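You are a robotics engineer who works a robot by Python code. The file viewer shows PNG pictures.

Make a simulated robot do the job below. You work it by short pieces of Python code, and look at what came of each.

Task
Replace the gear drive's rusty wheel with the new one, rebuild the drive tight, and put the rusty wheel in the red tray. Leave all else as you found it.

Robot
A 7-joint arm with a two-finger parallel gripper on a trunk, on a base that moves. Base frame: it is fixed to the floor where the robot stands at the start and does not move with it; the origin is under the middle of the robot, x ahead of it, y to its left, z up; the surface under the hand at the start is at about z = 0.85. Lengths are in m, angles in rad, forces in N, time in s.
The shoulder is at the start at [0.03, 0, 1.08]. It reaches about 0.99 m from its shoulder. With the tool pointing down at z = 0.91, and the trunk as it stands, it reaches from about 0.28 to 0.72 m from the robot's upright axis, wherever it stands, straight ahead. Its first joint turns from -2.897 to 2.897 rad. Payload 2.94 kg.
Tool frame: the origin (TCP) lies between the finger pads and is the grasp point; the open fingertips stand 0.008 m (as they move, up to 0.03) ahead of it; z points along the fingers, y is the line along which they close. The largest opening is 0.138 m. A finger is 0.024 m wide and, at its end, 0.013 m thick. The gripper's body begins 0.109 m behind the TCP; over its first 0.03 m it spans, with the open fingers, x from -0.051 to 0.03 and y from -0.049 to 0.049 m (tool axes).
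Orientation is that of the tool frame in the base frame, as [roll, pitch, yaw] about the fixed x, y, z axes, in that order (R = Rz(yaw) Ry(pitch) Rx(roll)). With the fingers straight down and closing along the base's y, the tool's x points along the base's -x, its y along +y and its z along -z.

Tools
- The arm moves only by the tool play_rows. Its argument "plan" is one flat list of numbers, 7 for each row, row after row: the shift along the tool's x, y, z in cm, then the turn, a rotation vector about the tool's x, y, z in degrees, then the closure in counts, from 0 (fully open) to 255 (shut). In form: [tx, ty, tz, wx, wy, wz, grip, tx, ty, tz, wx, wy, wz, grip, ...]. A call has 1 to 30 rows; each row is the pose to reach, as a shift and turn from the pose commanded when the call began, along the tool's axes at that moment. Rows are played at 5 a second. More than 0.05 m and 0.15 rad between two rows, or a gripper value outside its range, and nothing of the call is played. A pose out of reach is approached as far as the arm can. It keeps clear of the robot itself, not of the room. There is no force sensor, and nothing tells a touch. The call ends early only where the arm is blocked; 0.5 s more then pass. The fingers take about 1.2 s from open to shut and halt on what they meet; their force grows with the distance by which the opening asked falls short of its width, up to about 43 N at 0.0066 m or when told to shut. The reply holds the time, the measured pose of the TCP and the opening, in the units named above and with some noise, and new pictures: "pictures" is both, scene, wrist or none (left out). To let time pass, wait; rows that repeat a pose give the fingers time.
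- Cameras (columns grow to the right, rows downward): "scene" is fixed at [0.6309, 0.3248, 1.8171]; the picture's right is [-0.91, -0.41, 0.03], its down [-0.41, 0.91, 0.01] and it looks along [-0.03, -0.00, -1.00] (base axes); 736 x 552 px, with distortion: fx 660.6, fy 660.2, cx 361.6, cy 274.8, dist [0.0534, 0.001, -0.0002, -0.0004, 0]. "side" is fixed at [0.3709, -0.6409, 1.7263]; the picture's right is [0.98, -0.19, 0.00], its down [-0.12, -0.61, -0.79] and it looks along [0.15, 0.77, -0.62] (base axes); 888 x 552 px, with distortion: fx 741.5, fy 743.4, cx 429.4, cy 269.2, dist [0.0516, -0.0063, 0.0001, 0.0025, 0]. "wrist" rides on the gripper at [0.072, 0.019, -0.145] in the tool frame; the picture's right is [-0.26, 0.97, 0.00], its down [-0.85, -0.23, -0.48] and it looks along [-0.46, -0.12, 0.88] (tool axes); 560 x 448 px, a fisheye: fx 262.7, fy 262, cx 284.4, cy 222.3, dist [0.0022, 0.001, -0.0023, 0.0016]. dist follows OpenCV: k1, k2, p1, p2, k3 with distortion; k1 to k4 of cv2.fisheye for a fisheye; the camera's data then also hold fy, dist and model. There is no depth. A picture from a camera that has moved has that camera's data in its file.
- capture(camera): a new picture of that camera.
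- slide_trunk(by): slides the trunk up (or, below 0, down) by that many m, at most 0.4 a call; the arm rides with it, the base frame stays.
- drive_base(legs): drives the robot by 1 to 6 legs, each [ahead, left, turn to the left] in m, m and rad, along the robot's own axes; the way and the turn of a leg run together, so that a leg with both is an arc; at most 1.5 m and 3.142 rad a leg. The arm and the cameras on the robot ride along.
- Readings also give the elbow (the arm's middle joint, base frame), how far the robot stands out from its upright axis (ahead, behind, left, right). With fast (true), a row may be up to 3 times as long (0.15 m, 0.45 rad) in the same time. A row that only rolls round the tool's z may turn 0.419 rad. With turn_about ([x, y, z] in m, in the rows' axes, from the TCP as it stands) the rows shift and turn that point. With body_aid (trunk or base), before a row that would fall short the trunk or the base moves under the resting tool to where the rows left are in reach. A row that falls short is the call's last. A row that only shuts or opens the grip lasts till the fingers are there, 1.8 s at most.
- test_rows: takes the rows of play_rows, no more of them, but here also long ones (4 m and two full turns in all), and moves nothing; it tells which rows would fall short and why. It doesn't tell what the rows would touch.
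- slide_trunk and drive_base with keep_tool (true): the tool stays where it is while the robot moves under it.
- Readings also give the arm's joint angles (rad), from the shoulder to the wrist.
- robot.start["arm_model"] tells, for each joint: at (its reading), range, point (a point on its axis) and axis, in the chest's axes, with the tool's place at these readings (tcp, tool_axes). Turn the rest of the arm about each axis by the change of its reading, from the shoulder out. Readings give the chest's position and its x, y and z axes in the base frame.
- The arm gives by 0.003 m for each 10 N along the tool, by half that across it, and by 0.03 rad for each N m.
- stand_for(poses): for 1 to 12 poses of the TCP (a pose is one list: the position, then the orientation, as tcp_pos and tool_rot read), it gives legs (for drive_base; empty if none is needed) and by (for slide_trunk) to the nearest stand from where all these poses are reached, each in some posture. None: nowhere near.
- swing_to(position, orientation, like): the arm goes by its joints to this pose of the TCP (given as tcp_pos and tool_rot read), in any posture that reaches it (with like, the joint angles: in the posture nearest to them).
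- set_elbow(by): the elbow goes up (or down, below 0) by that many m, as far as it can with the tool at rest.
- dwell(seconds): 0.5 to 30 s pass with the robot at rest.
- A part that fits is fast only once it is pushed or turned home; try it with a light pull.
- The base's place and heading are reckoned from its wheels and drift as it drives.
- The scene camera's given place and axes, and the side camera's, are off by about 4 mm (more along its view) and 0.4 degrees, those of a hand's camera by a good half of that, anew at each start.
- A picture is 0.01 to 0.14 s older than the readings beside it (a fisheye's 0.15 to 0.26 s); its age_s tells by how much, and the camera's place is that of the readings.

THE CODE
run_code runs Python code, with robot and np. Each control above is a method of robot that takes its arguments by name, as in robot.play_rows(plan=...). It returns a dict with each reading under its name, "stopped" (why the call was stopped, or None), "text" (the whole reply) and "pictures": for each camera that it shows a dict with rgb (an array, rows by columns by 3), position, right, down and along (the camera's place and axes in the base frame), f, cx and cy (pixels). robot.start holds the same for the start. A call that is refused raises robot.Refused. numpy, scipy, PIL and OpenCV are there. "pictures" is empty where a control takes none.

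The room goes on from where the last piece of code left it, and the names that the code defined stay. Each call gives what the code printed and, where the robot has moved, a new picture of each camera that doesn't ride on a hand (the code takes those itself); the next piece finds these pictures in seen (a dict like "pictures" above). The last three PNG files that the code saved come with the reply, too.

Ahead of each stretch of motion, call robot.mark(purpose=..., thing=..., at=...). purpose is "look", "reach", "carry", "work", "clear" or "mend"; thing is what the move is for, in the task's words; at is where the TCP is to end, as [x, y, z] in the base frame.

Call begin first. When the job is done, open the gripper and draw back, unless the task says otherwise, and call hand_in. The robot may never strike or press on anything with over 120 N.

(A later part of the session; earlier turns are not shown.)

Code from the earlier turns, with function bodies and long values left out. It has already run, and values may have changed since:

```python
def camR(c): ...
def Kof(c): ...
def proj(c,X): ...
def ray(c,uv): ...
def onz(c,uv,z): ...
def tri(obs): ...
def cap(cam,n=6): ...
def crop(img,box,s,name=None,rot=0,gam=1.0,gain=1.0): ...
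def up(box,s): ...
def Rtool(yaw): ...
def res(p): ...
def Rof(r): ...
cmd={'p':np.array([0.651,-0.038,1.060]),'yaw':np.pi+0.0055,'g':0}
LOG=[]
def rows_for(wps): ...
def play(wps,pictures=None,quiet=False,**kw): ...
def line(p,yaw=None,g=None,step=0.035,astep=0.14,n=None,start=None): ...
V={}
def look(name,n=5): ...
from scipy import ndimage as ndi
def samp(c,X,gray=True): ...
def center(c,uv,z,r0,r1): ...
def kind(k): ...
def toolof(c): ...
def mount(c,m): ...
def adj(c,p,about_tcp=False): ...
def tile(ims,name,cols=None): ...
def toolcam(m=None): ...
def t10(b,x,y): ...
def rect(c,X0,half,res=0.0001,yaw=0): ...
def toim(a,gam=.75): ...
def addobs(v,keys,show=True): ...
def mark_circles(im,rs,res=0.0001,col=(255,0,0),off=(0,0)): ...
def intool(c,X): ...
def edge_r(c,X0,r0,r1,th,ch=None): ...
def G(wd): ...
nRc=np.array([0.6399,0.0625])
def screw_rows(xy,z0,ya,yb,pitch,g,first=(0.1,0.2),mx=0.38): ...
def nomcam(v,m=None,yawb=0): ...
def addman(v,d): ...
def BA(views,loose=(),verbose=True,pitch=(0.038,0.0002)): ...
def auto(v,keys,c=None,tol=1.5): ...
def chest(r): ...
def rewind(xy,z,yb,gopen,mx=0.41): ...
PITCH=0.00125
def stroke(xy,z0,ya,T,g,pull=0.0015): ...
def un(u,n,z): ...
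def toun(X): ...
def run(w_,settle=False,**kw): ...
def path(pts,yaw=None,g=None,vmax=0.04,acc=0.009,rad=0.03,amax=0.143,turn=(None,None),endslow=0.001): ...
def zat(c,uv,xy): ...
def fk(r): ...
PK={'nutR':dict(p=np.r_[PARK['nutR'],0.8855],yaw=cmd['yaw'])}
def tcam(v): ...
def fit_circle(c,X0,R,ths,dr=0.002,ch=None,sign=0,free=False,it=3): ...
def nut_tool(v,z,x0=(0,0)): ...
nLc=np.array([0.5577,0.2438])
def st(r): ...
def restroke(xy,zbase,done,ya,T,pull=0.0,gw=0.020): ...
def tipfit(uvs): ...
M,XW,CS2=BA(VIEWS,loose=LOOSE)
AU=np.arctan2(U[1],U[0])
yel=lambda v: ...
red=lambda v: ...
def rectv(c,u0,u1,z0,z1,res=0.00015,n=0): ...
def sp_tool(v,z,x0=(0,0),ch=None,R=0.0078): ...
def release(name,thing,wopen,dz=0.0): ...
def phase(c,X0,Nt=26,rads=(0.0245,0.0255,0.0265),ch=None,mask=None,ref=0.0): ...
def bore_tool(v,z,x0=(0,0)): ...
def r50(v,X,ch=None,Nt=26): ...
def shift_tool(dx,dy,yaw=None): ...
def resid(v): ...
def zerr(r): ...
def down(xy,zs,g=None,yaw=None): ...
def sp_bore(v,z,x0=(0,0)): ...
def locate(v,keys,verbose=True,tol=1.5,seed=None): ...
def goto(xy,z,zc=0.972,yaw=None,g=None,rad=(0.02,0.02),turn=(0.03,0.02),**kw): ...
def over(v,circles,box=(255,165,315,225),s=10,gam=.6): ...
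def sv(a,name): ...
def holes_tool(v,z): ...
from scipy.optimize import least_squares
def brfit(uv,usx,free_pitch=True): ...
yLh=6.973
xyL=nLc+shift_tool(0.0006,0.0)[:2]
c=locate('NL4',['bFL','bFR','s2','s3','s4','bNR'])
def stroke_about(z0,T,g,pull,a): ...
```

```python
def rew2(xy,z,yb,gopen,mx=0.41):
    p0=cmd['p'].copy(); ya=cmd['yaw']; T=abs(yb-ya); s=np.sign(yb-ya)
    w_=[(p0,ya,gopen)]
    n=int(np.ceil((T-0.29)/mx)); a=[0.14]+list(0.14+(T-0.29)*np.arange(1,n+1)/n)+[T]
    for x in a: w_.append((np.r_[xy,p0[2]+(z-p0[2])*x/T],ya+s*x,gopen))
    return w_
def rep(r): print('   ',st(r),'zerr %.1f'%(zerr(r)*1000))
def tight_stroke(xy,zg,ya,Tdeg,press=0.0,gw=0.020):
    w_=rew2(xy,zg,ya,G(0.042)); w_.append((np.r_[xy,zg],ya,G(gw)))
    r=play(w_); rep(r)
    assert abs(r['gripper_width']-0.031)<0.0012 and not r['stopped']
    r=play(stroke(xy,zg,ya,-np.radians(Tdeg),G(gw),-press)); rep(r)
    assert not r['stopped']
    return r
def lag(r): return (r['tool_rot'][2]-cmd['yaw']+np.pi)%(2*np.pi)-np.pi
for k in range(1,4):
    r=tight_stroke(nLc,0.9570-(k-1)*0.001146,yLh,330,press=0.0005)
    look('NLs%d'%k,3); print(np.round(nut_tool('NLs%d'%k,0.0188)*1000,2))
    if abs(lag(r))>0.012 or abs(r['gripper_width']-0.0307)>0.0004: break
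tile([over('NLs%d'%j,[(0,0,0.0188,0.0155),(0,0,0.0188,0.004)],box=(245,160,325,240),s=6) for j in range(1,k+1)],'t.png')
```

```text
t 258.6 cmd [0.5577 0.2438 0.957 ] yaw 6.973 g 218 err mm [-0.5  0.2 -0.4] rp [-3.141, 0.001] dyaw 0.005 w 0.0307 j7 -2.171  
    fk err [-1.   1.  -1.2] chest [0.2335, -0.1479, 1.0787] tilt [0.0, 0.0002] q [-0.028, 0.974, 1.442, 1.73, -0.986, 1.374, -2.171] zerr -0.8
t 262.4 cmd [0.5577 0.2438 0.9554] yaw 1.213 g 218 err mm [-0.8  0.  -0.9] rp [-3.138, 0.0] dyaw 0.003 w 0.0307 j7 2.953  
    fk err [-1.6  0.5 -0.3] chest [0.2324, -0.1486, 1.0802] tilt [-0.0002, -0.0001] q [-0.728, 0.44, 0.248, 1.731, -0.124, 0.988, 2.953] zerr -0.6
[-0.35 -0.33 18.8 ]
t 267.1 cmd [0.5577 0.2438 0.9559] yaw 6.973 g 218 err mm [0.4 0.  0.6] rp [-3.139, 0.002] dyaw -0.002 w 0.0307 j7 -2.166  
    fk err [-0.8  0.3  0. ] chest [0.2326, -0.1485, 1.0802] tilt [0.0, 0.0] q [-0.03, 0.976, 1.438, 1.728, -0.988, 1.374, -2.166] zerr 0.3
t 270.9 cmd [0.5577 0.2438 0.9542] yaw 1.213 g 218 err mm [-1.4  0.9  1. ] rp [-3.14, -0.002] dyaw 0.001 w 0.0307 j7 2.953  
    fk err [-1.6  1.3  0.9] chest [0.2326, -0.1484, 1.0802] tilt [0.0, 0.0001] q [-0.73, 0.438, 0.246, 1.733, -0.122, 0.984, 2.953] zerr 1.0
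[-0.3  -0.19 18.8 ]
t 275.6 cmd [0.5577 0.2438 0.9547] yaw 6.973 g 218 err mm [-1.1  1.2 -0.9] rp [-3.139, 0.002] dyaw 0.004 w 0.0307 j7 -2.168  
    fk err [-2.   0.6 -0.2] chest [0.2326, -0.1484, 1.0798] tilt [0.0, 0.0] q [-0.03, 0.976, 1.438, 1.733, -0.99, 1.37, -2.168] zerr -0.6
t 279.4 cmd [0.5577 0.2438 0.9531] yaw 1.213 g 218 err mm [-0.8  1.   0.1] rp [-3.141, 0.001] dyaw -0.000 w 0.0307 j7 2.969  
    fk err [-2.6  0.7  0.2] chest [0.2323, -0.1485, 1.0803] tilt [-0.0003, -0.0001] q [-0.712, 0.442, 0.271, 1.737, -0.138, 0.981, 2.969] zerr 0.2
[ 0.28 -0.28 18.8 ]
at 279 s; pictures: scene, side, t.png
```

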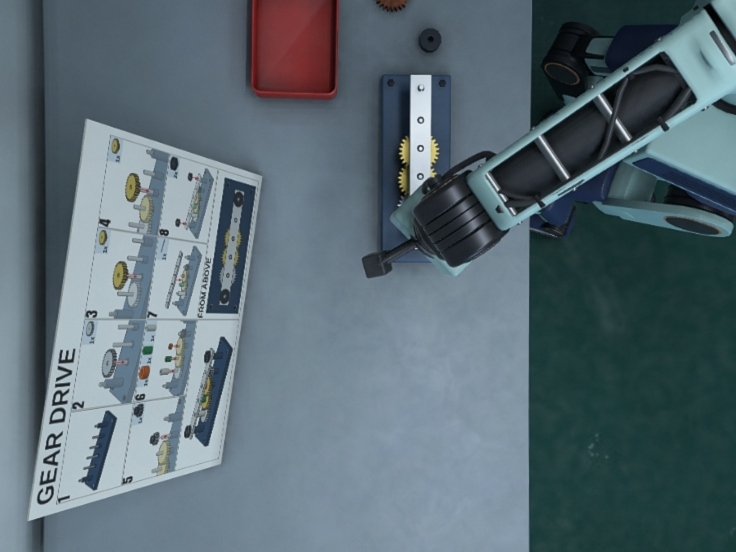

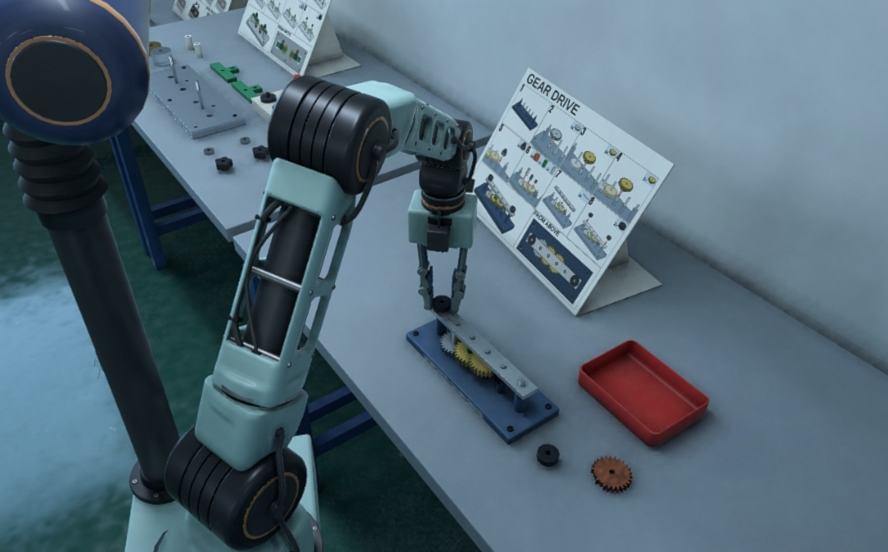

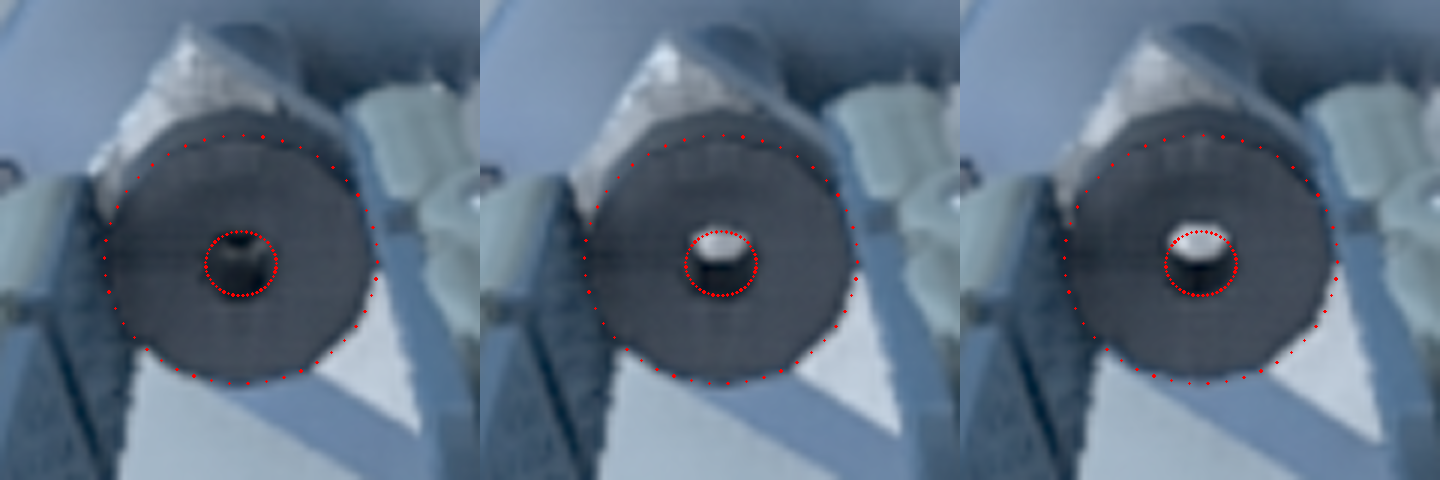

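```python
def bite(xy,deg,gw=0.020,step=0.2,dz=True):
    ya=cmd['yaw']; z0=cmd['p'][2]; A=np.radians(deg); n=int(np.ceil(A/step))
    w_=[(np.r_[xy,z0-(A*i/n*PITCH/(2*np.pi) if dz else 0)],ya-A*i/n,G(gw)) for i in range(1,n+1)]
    r=play(w_); rep(r); return r
def is_tight(r): return lag(r)>0.014 or r['gripper_width']>0.0311
r=tight_stroke(nLc,0.9533,yLh,105,press=0.0003)
tot=105
while not is_tight(r) and tot<=285:
    r=bite(nLc,45); tot+=45
print(tot)
look('NL6',4); print(np.round(nut_tool('NL6',0.0188)*1000,2))
tile([crop(V['NL6']['rgb'],(100,0,520,336),2,gam=.7),over('NL6',[(0,0,0.0188,0.0155),(0,0,0.0188,0.004)],box=(245,160,325,240),s=8)],'t.png')
```

```text
t 284.1 cmd [0.5577 0.2438 0.9533] yaw 6.973 g 218 err mm [-0.3  0.1 -0.5] rp [-3.136, 0.0] dyaw 0.004 w 0.0307 j7 -2.168  
    fk err [ 0.3  0.2 -0.4] chest [0.2335, -0.1496, 1.0794] tilt [0.0, 0.0] q [-0.03, 0.979, 1.436, 1.731, -0.993, 1.367, -2.168] zerr -0.4
t 285.9 cmd [0.5577 0.2438 0.9526] yaw 5.140 g 218 err mm [-0.7  0.3 -1. ] rp [-3.137, 0.002] dyaw 0.002 w 0.0307 j7 -0.531  
    fk err [1.4 0.4 0.2] chest [0.235, -0.1482, 1.0803] tilt [0.0, 0.0] q [-0.138, 0.702, 1.11, 1.742, -0.691, 1.14, -0.531] zerr -0.4
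t 287.1 cmd [0.5577 0.2438 0.9525] yaw 4.355 g 218 err mm [-0.7 -0.2 -0.7] rp [-3.141, 0.002] dyaw 0.021 w 0.0311 j7 0.138  
    fk err [ 0.5  0.5 -0.4] chest [0.2348, -0.1483, 1.0799] tilt [-0.0002, -0.0001] q [-0.229, 0.618, 0.951, 1.737, -0.562, 1.086, 0.138] zerr -0.5
150
[-1.  -0.4 18.8]
at 287 s; pictures: scene, side, t.png
```

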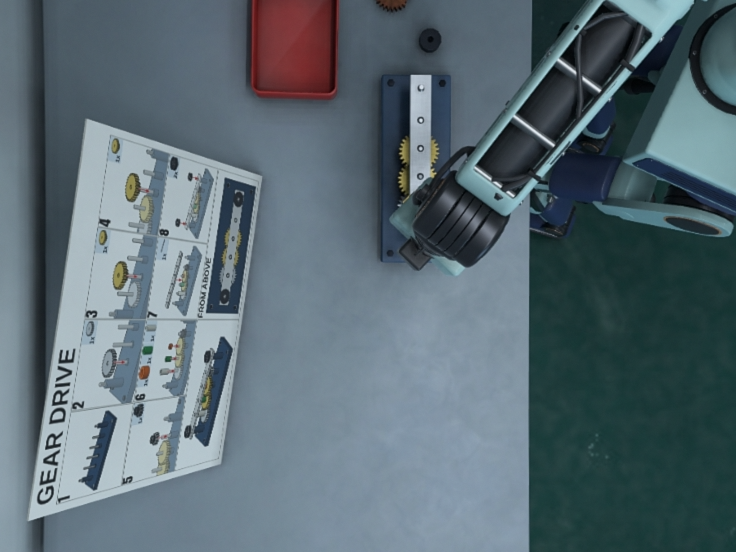

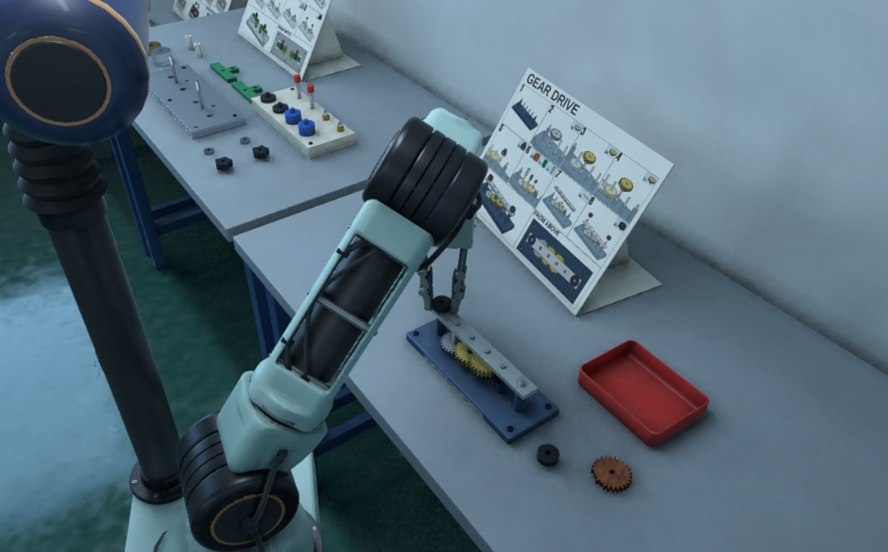

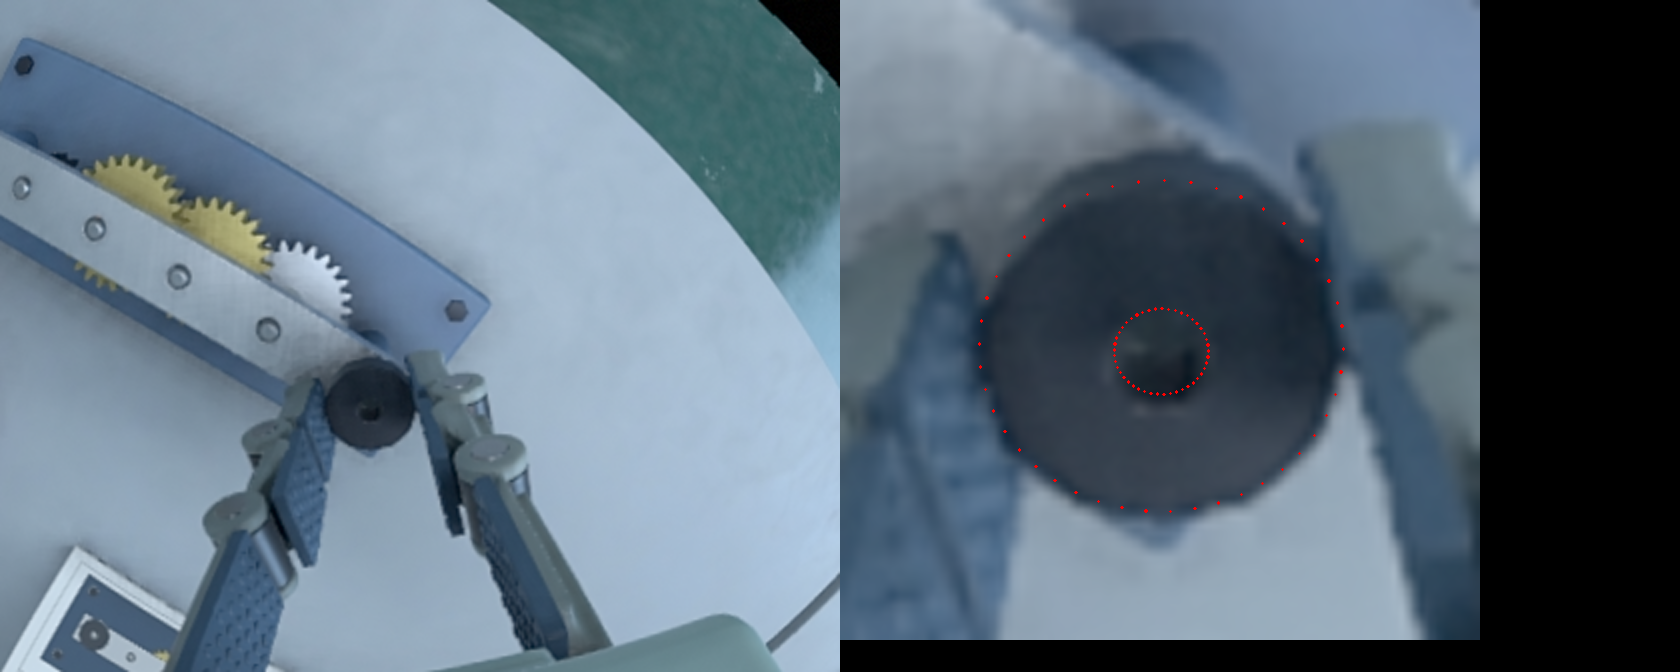

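```python
def nut_phase(v,z=0.0188,rng=(118,238)):
    c=tcam(v); X0=nut_tool(v,z); ths=np.radians(np.arange(rng[0],rng[1],1.0))
    rr=np.linspace(0.014,0.0175,141); G_=np.stack([rr[None]*np.cos(ths)[:,None],rr[None]*np.sin(ths)[:,None],0*rr[None]*ths[:,None]],-1)+X0
    vv=ndi.gaussian_filter(samp(c,G_),(1,8)); g=np.gradient(vv,axis=1); e=rr[g.argmax(1)]
    best=[]
    A=np.c_[np.ones_like(ths),np.cos(ths),np.sin(ths),np.cos(12*ths),np.sin(12*ths)]
    s=least_squares(lambda p:A@p-e,[0.0155,0,0,0,0],loss='soft_l1',f_scale=0.0001,x_scale=1e-3).x
    return (np.degrees(np.arctan2(s[4],s[3]))/12)%30, np.hypot(s[3],s[4])*1000
for v in ['NL2','NL3','NL5','NLs1','NLs2','NLs3','NL6']: print(v,np.round(nut_phase(v),2))
tile([toim(rect(tcam(v),nut_tool(v,0.0188),0.02,res=0.00007),gam=.6) for v in ['NL3','NL6']],'t.png')
for c_,r_ in LOG[:60]:
    if abs(c_['g']-218)<1: print(r_['clock'],np.round(c_['p'],4),'%.3f'%c_['yaw'],'lag %.3f'%((r_['tool_rot'][2]-c_['yaw']+np.pi)%(2*np.pi)-np.pi),r_['gripper_width'])
```

```text
NL2 [13.47  0.19]
NL3 [13.28  0.21]
NL5 [13.9   0.19]
NLs1 [13.52  0.2 ]
NLs2 [12.96  0.22]
NLs3 [15.41  0.27]
NL6 [9.6  0.13]
8.7 [0.6399 0.0625 0.953 ] 0.681 lag 0.001 0.0309
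11.5 [0.6399 0.0625 0.9541] 3.561 lag 0.004 0.0309
13.8 [0.6399 0.0625 0.9553] 6.441 lag 0.005 0.0309
15.2 [0.6399 0.0625 0.9555] 7.488 lag 0.003 0.0309
20.9 [0.6399 0.0625 0.9544] 0.681 lag 0.000 0.0309
24.6 [0.6399 0.0625 0.957 ] 6.441 lag 0.005 0.0309
25.1 [0.6399 0.0625 0.96  ] 6.441 lag 0.004 0.0309
30.0 [0.6399 0.0625 0.9555] 0.681 lag -0.003 0.0309
33.9 [0.6399 0.0625 0.9596] 6.441 lag 0.006 0.0309
38.7 [0.6399 0.0625 0.9566] 0.681 lag 0.002 0.0309
42.5 [0.6399 0.0625 0.9608] 6.441 lag 0.004 0.0309
47.4 [0.6399 0.0625 0.9578] 0.681 lag -0.001 0.0309
51.7 [0.6399 0.0625 0.9619] 6.441 lag -0.002 0.0309
52.5 [0.6399 0.0625 0.9649] 6.441 lag -0.004 0.0309
57.5 [ 0.6573 -0.0235  0.8885] 3.570 lag 0.003 0.0309
58.2 [ 0.6573 -0.0235  0.885 ] 3.570 lag 0.003 0.0309
58.8 [ 0.6573 -0.0235  0.882 ] 3.570 lag 0.003 0.0309
65.6 [0.5577 0.2438 0.9527] 1.213 lag -0.000 0.0311
69.6 [0.5577 0.2438 0.954 ] 7.496 lag -0.000 0.0311
74.5 [0.5577 0.2438 0.954 ] 1.213 lag -0.002 0.0311
78.3 [0.5577 0.2438 0.9551] 6.973 lag 0.001 0.0311
83.0 [0.5577 0.2438 0.9551] 1.213 lag -0.003 0.0311
86.8 [0.5577 0.2438 0.9562] 6.973 lag 0.001 0.0311
91.6 [0.5577 0.2438 0.9562] 1.213 lag -0.000 0.0311
95.4 [0.5577 0.2438 0.9574] 6.973 lag 0.004 0.0311
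100.1 [0.5577 0.2438 0.9574] 1.213 lag -0.000 0.0311
104.0 [0.5577 0.2438 0.9615] 6.973 lag 0.002 0.0311
107.6 [0.5034 0.313  0.8838] 5.140 lag 0.002 0.0311
at 287 s; pictures: t.png
```

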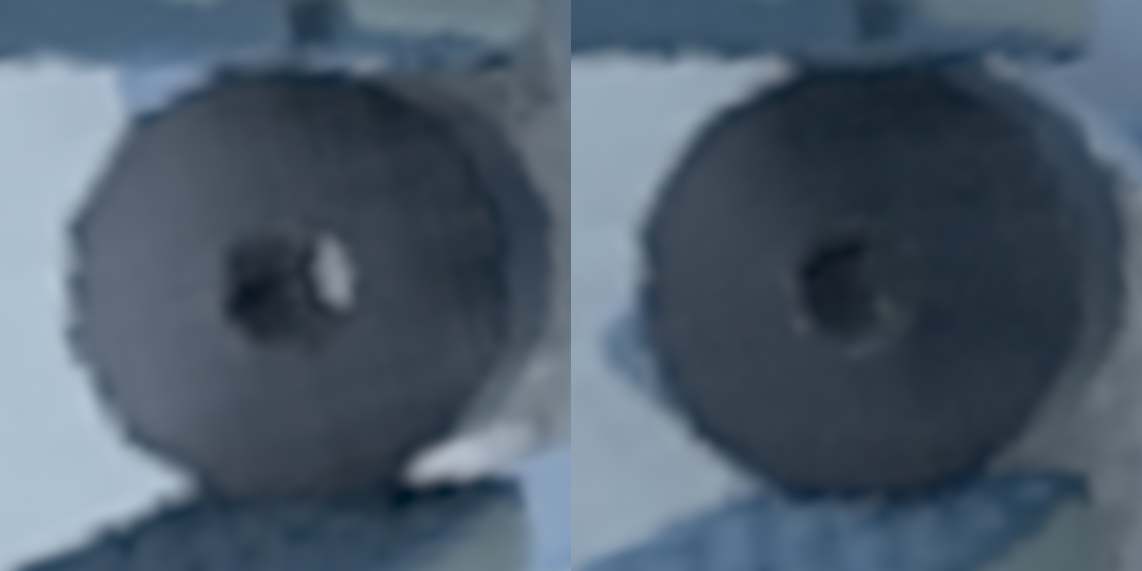

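```python
r=bite(nLc,20,step=0.1,dz=False)
r2=robot.capture(camera='wrist')
look('NL7',5); print(np.round(nut_phase('NL7'),2), np.round(nut_tool('NL7',0.0188)*1000,2), V['NL7']['r']['pictures']['wrist'].get('age_s'))
tile([toim(rect(tcam(v),nut_tool(v,0.0188),0.02,res=0.00007),gam=.6) for v in ['NL6','NL7']],'t.png')
for v in ['NL6','NL7']: 
    c=locate(v,['bNL','bNR','s1','s2','s3','s4'])
```

```text
t 288.3 cmd [0.5577 0.2438 0.9525] yaw 4.006 g 218 err mm [-0.5 -0.1 -0.9] rp [3.139, 0.002] dyaw 0.008 w 0.0316 j7 0.447  
    fk err [ 1.2  1.1 -0.2] chest [0.2349, -0.1481, 1.0799] tilt [-0.0001, 0.0001] q [-0.281, 0.578, 0.862, 1.737, -0.492, 1.056, 0.447] zerr -0.6
[27.39  0.18] [-0.66 -0.18 18.8 ] 0.238
NL6 d [ 0.0042  0.002  -0.0017  0.0013  0.0004 -0.048 ] tcp [0.5619 0.2458 0.9508] {'s1': [-0.0, 0.3], 's2': [-0.4, -0.2], 's3': [0.6, 0.0]}
NL7 d [-0.0006 -0.0013 -0.0024 -0.0012 -0.0008  0.0099] tcp [0.5571 0.2425 0.9501] {'bNL': [-0.1, 0.0], 's1': [0.0, -1.3], 's2': [0.2, 0.9], 's4': [-0.1, -0.0]}
at 288 s; pictures: scene, side, t.png
```

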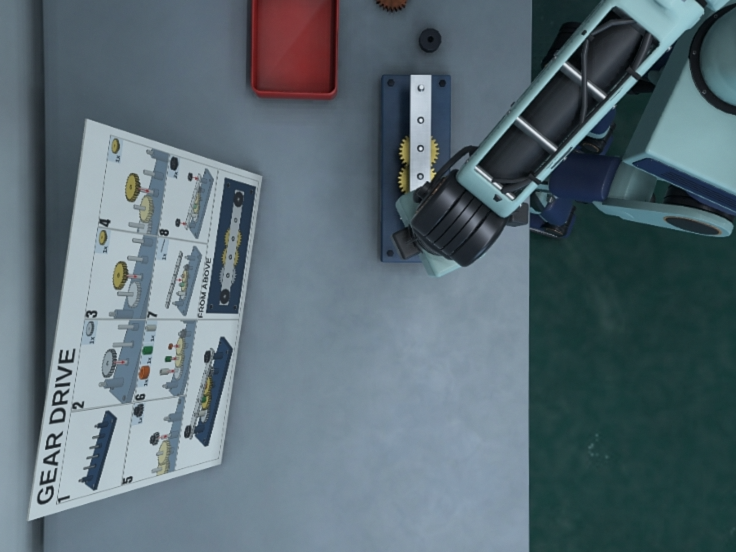

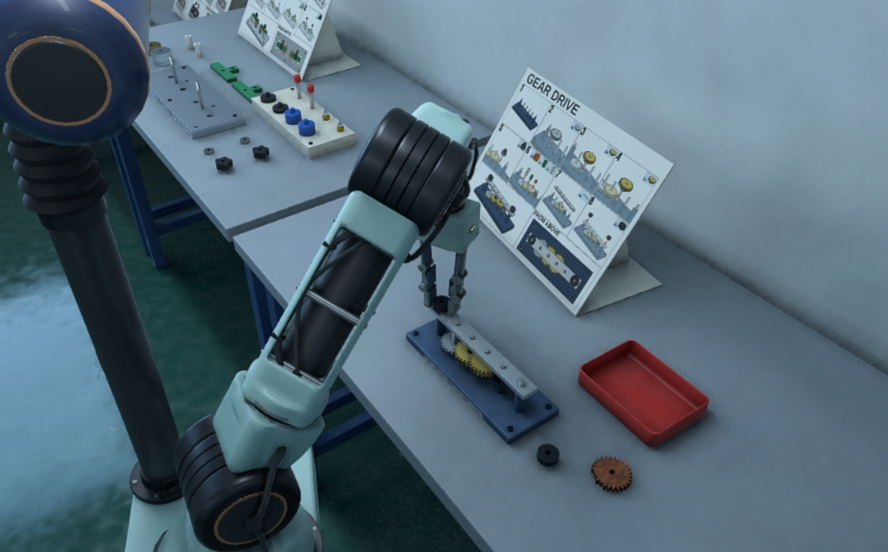

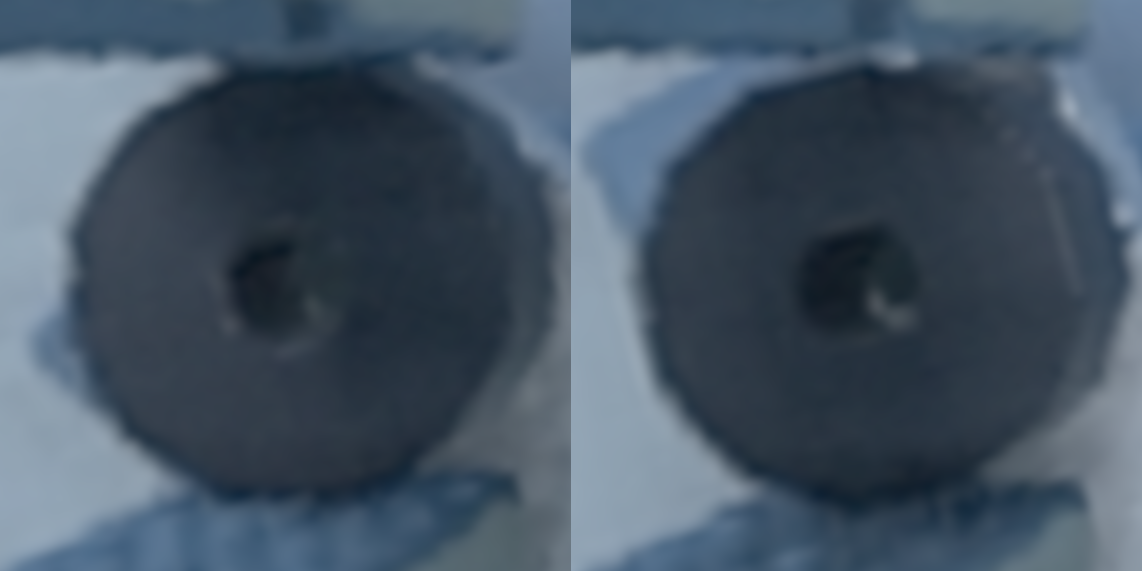

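```python
def bridge_dir(v,stud='nutL'):
    c0=V[v]; best=None
    # scan the tool's yaw for the best match of the hole row
    out=[]
    for dy in np.arange(-0.12,0.16,0.002):
        c=nomcam(v,yawb=dy); sc_=0
        for k in (['s1','s2','s3'] if stud=='nutL' else ['s4','s3','s2']):
            th=np.linspace(0,2*np.pi,32,endpoint=False); ring=lambda R:samp(c,XW[k]+R*np.c_[np.cos(th),np.sin(th),0*th])
            sc_+=ring(0.0062).mean()-ring(0.0039).mean()
        out.append((sc_,dy))
    return max(out)[1]
for v in ['NL6','NL7']:
    dy=bridge_dir(v); ph=nut_phase(v)[0]; yw=V[v]['cmd']['yaw']+dy
    print(v,'dy',dy,'phase',ph,'world corner',(np.degrees(yw)-ph)%30)
print('orig', (np.degrees(1.213)-13.5)%30)
tile([toim(rect(nomcam(v,yawb=bridge_dir(v)),un(-0.07,0,0.934),0.06,res=0.00015,yaw=AU),gam=.6) for v in ['NL6','NL7']],'t.png')
```

```text
NL6 dy 0.062000000000000166 phase 9.604169630766132 world corner 3.4716392437679815
NL7 dy 0.05600000000000016 phase 27.39228499853862 world corner 25.33974919891699
orig 25.999780549368865
at 288 s; pictures: t.png
```

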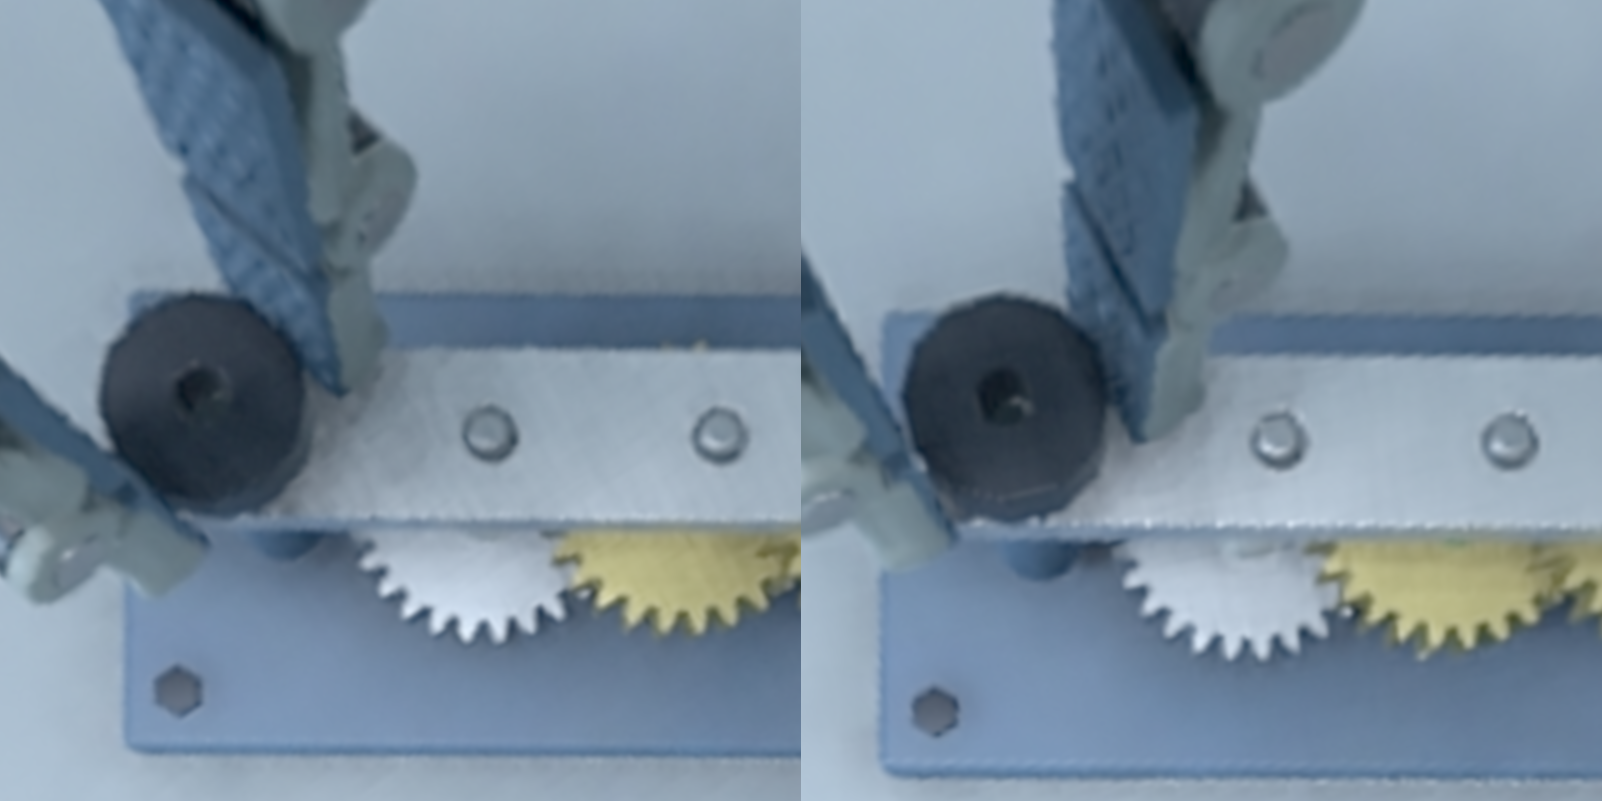

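```python
ya=cmd['yaw']; p_=cmd['p'].copy()
r=play([(p_,ya-a,G(0.020)) for a in (0.1,0.2,0.29,0.35,0.38,0.385)]); rep(r)
look('NL8',5)
v='NL8'; dy=bridge_dir(v); ph=nut_phase(v)[0]; print(v,'dy',dy,'phase',nut_phase(v),'world corner',(np.degrees(V[v]['cmd']['yaw']+dy)-ph)%30)
tile([toim(rect(nomcam(v,yawb=bridge_dir(v)),un(-0.0997,0,0.934),0.025,res=0.00007,yaw=AU),gam=.6) for v in ['NL7','NL8']],'t.png')
```

```text
t 289.7 cmd [0.5577 0.2438 0.9525] yaw 3.621 g 218 err mm [-0.4  0.  -0.7] rp [3.139, 0.001] dyaw 0.018 w 0.032 j7 0.773  
    fk err [0.6 1.7 0.7] chest [0.2351, -0.1482, 1.08] tilt [0.0002, 0.0001] q [-0.346, 0.541, 0.768, 1.737, -0.428, 1.035, 0.773] zerr -0.0
NL8 dy 0.018000000000000127 phase (np.float64(5.773358698023613), np.float64(0.1928561734840402)) world corner 22.722560765398242
at 290 s; pictures: scene, side, t.png
```

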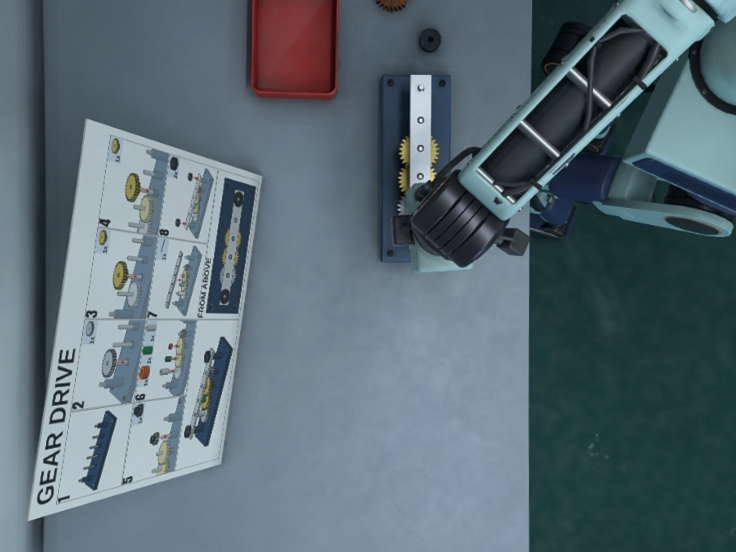

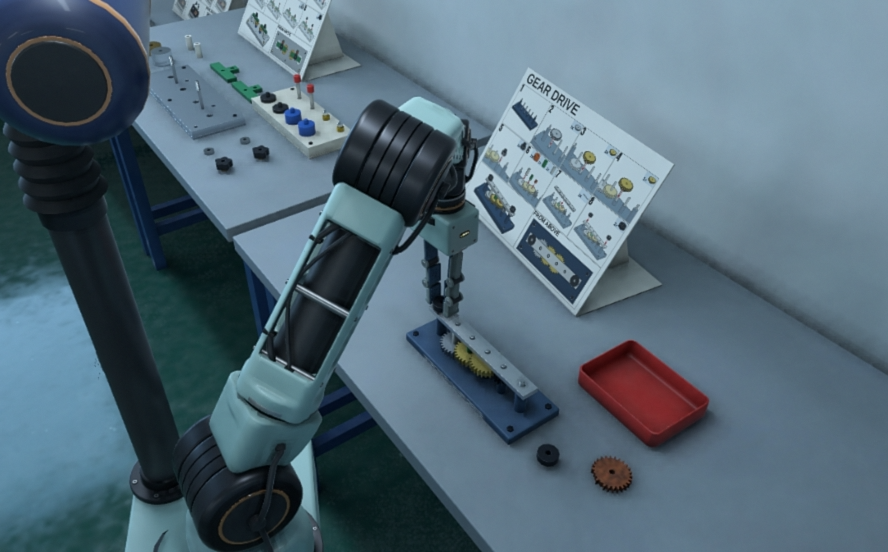

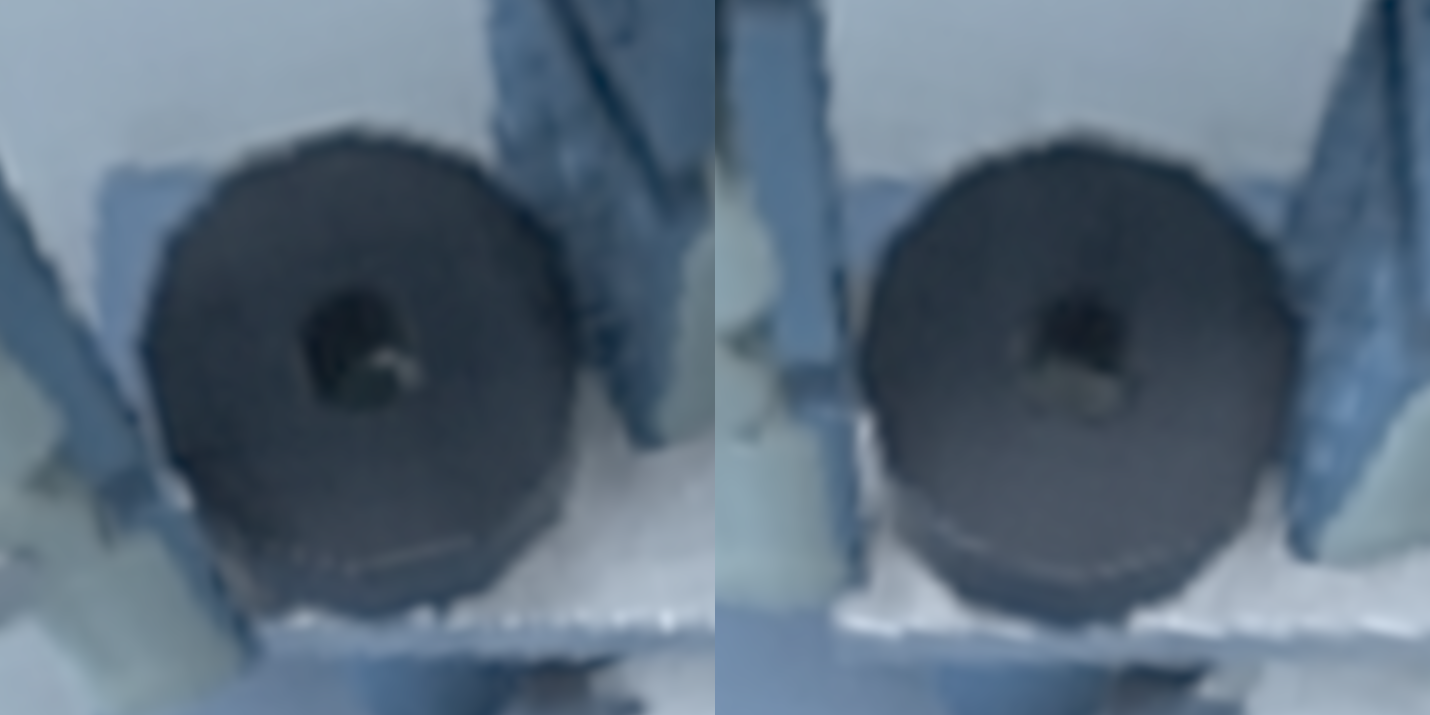

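```python
r=down(nLc,[0.9545,0.9560,0.9560])
print(np.round(nut_tool(look('NL9',3) and 'NL9',0.0188)*1000,2))
```

```text
t 290.4 cmd [0.5577 0.2438 0.956 ] yaw 3.621 g 218 err mm [-0.4  0.  -4.2] rp [3.14, -0.001] dyaw 0.013 w 0.032 j7 0.775  
fk err [ 0.9  1.1 -3.6] chest [0.2353, -0.1478, 1.0798] tilt [0.0005, 0.0005] q [-0.346, 0.541, 0.766, 1.737, -0.426, 1.037, 0.775] zerr -3.9
[-0.07 -0.09 18.8 ]
at 290 s; pictures: scene, side
```

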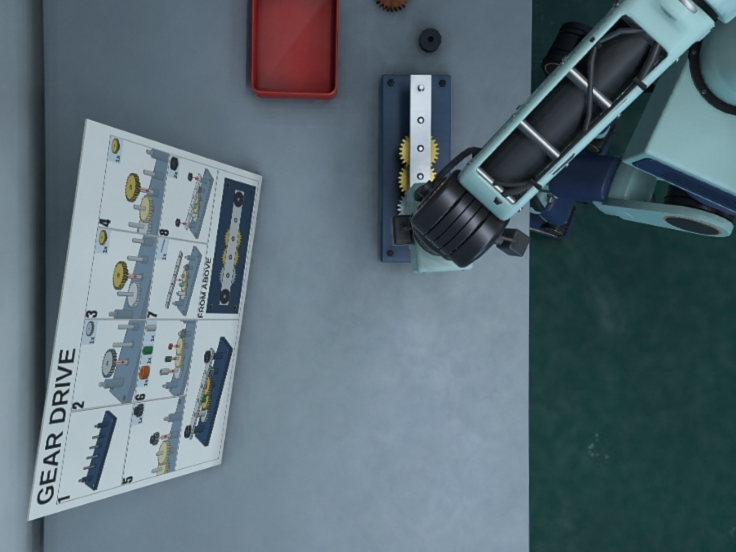

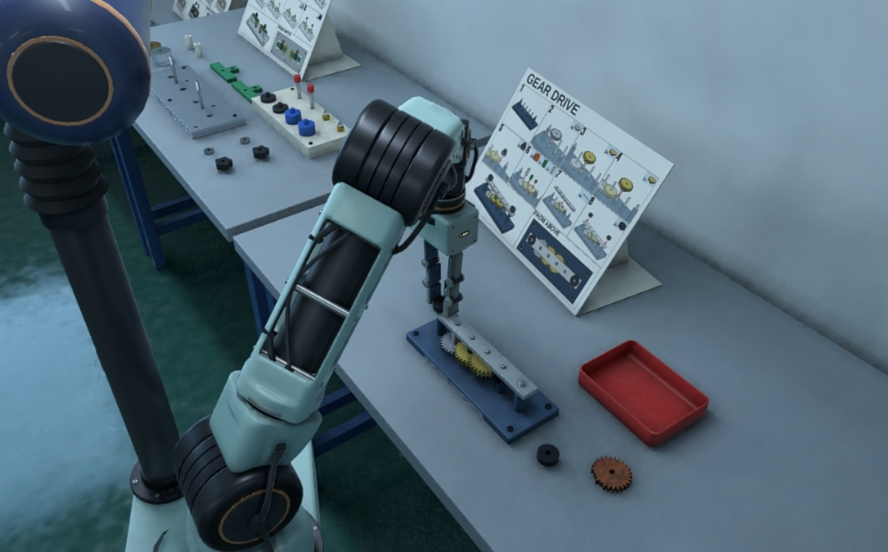

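```python
release('nutLon','left nut',0.046)
pn=PK['nutR']['p'].copy()
robot.mark(purpose="reach",thing="right nut",at=[pn[0],pn[1],0.8838])
goto(pn[:2],0.8838,zc=0.980,yaw=3.57+np.radians(90),g=G(0.046),turn=(0.012,0.03),rad=(0.012,0.025))
look('NR1')
print(nut_tool('NR1',0.0188),bore_tool('NR1',0.0188),nut_phase('NR1'))
print(nut_phase('nutLon_rel'),bridge_dir('nutLon_rel'))
tile([crop(V['NR1']['rgb'],(170,60,420,336),3,gam=.7),over('NR1',[(0,0,0.0188,0.0155),(0,0,0.0188,0.004)],box=(245,160,325,240),s=10)],'t.png')
```

```text
t 291.2 cmd [0.5577 0.2438 0.956 ] yaw 3.621 g 170 err mm [-0.3  1.9  0.1] rp [3.14, 0.001] dyaw 0.004 w 0.0454 j7 0.78  
t 295.5 cmd [ 0.6573 -0.0235  0.8838] yaw 5.141 g 170 err mm [-0.8  0.3 -0.9] rp [3.14, 0.003] dyaw -0.003 w 0.0454 j7 -1.084  
    chest [0.235, -0.1483, 1.0802] tilt [0.0, 0.0]
fk err [1.4 1.5 0.1] chest [0.235, -0.1483, 1.0802] tilt [0.0, 0.0] q [0.527, 0.607, 1.023, 2.073, -0.698, 0.855, -1.084]
[-0.0006 -0.001   0.0188] [-0.0004 -0.0008  0.0188] (np.float64(13.99790905775191), np.float64(0.13718597868686905))
(np.float64(2.8004190993531526), np.float64(0.24480455127226855)) 0.006000000000000116
at 296 s; pictures: scene, side, t.png
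```

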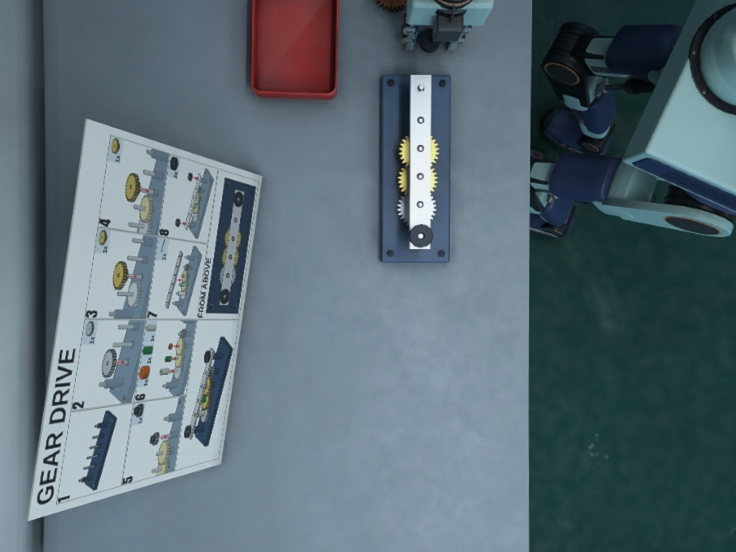

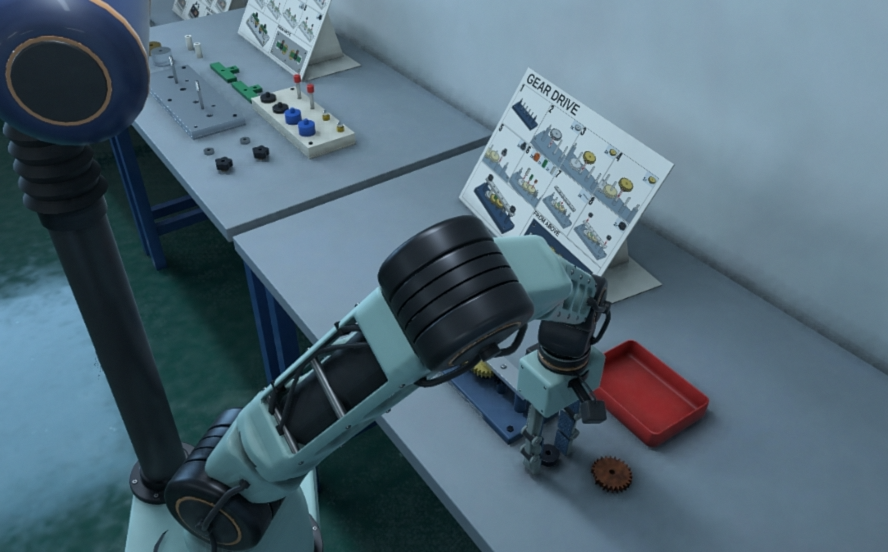

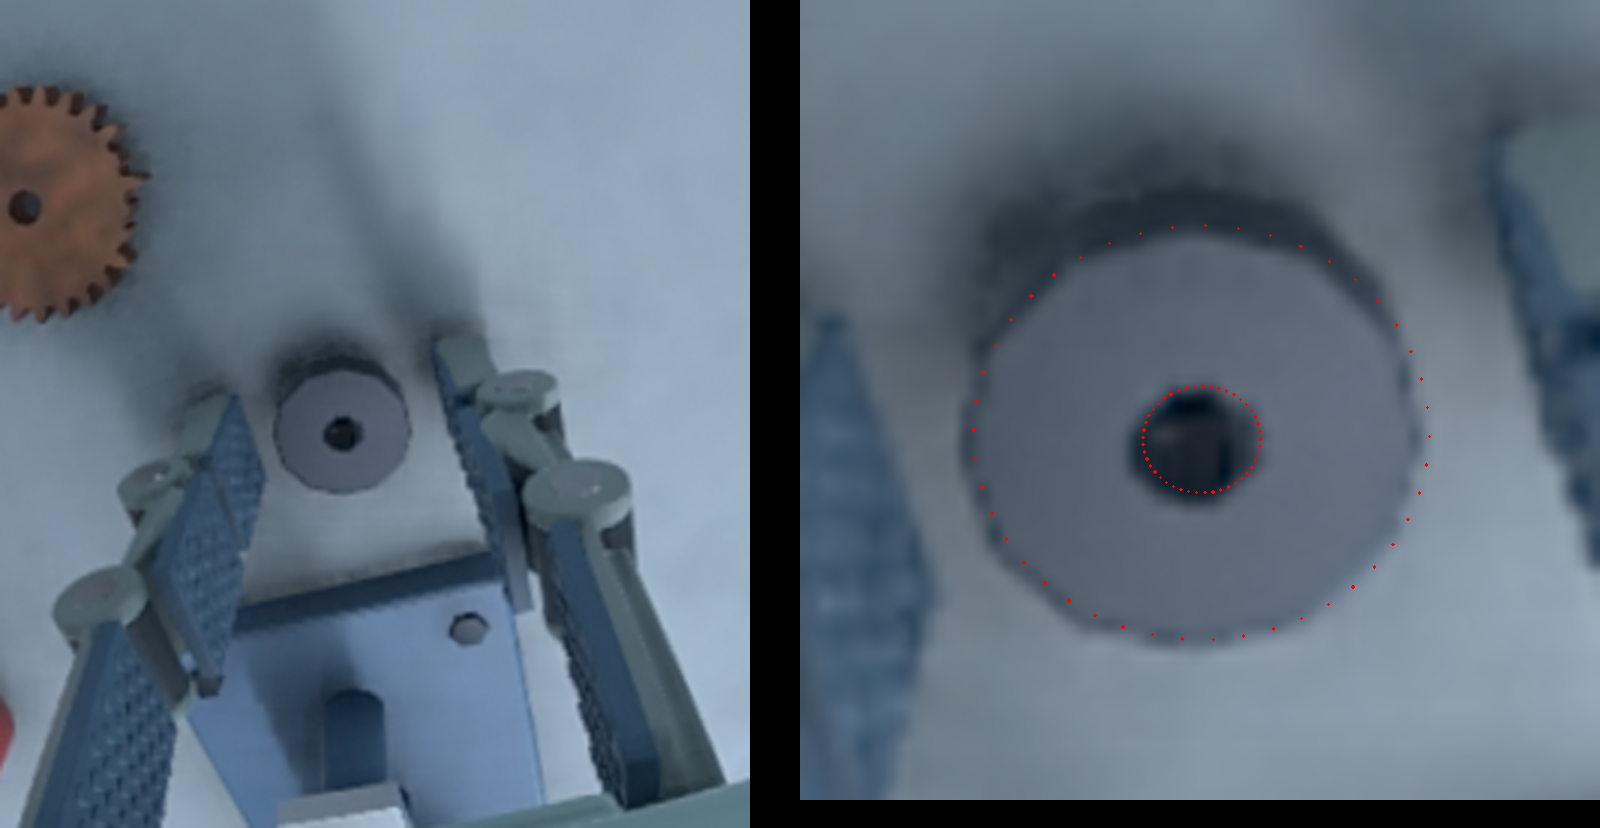

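```python
r=play([(cmd['p'],cmd['yaw'],G(0.020))]); look('NR2')
nt=nut_tool('NR2',0.0188); print(nt,bore_tool('NR2',0.0188))
assert abs(r['gripper_width']-0.031)<0.0015
yRh=6.441
ecc=np.array([nt[0]+0.00045,0,0])
xyR=nRc-(Rtool(yRh)@ecc)[:2]
robot.mark(purpose="carry",thing="right nut",at=[nRc[0],nRc[1],0.959])
goto(xyR,0.9645,zc=0.980,yaw=yRh,turn=(0.012,0.006),rad=(0.025,0.012))
look('NR3'); print(nut_tool('NR3',0.0188))
for k in V:
    if k[0] in 'gp' and len(k)<=3 and 'cmd' in V[k]: print(k,V[k]['cmd'])
tile([crop(V['NR3']['rgb'],(40,0,520,336),2,gam=.7),over('NR3',[(0,0,0.0188,0.0155),(0,0,0.0188,0.004)],box=(245,160,325,240),s=8)],'t.png')
```

```text
t 296.3 cmd [ 0.6573 -0.0235  0.8838] yaw 5.141 g 218 err mm [ 0.5 -1.   0.1] rp [3.14, 0.003] dyaw -0.003 w 0.0308 j7 -1.086  
[-0.0017 -0.0004  0.0188] [-0.0015  0.      0.0188]
t 299.8 cmd [0.6411 0.0627 0.9645] yaw 6.441 g 218 err mm [-0.4  0.   0.2] rp [-3.141, -0.003] dyaw -0.003 w 0.0308 j7 -2.107  
    chest [0.235, -0.1482, 1.0799] tilt [0.0, 0.0]
fk err [0.6 0.8 0.2] chest [0.235, -0.1482, 1.0799] tilt [0.0, 0.0] q [0.515, 0.726, 1.398, 1.937, -0.787, 1.185, -2.107]
[-0.0017 -0.0003  0.0188]
g1 {'p': array([0.6399, 0.0625, 0.953 ]), 'yaw': np.float64(0.6809143960337715), 'g': 218.04347826086956}
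g2 {'p': array([0.6399, 0.0625, 0.9541]), 'yaw': np.float64(3.5609143960337724), 'g': 218.04347826086956}
g3 {'p': array([0.6399, 0.0625, 0.9553]), 'yaw': np.float64(6.440914396033771), 'g': 218.04347826086956}
g4 {'p': array([0.6399, 0.0625, 0.9555]), 'yaw': np.float64(7.487698478811657), 'g': 218.04347826086956}
g5 {'p': array([0.6399, 0.0625, 0.9544]), 'yaw': np.float64(0.6809143960337715), 'g': 218.04347826086956}
g6 {'p': array([0.6399, 0.0625, 0.957 ]), 'yaw': np.float64(6.440500927615059), 'g': 218.04347826086956}
g7 {'p': array([0.6399, 0.0625, 0.96  ]), 'yaw': np.float64(6.440500927615059), 'g': 218.04347826086956}
g8 {'p': array([0.6399, 0.0625, 0.9596]), 'yaw': np.float64(6.440500927615059), 'g': 218.04347826086956}
g9 {'p': array([0.6399, 0.0625, 0.9608]), 'yaw': np.float64(6.440500927615059), 'g': 218.04347826086956}
g10 {'p': array([0.6399, 0.0625, 0.9619]), 'yaw': np.float64(6.440500927615059), 'g': 218.04347826086956}
g11 {'p': array([0.6399, 0.0625, 0.9649]), 'yaw': np.float64(6.440500927615059), 'g': 218.04347826086956}
p1 {'p': array([ 0.6573, -0.0235,  0.8885]), 'yaw': np.float64(3.57), 'g': np.float64(218.04347826086956)}
p2 {'p': array([ 0.6573, -0.0235,  0.885 ]), 'yaw': np.float64(3.57), 'g': np.float64(218.04347826086956)}
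p3 {'p': array([ 0.6573, -0.0235,  0.882 ]), 'yaw': np.float64(3.57), 'g': np.float64(218.04347826086956)}
p4 {'p': array([ 0.6573, -0.0235,  0.8855]), 'yaw': np.float64(3.57), 'g': 166.30434782608697}
gr1 {'p': array([0.5904, 0.1705, 0.9313]), 'yaw': np.float64(5.140469511508525), 'g': np.float64(199.56521739130434)}
gr2 {'p': array([0.5909, 0.1707, 0.931 ]), 'yaw': np.float64(5.140469511508525), 'g': 234.67391304347825}
gr3 {'p': array([0.6534, 0.2989, 0.892 ]), 'yaw': np.float64(5.140469511508525), 'g': np.float64(234.67391304347825)}
gr4 {'p': array([0.6534, 0.2989, 0.8908]), 'yaw': np.float64(5.140469511508525), 'g': np.float64(234.67391304347825)}
at 300 s; pictures: scene, side, t.png
```

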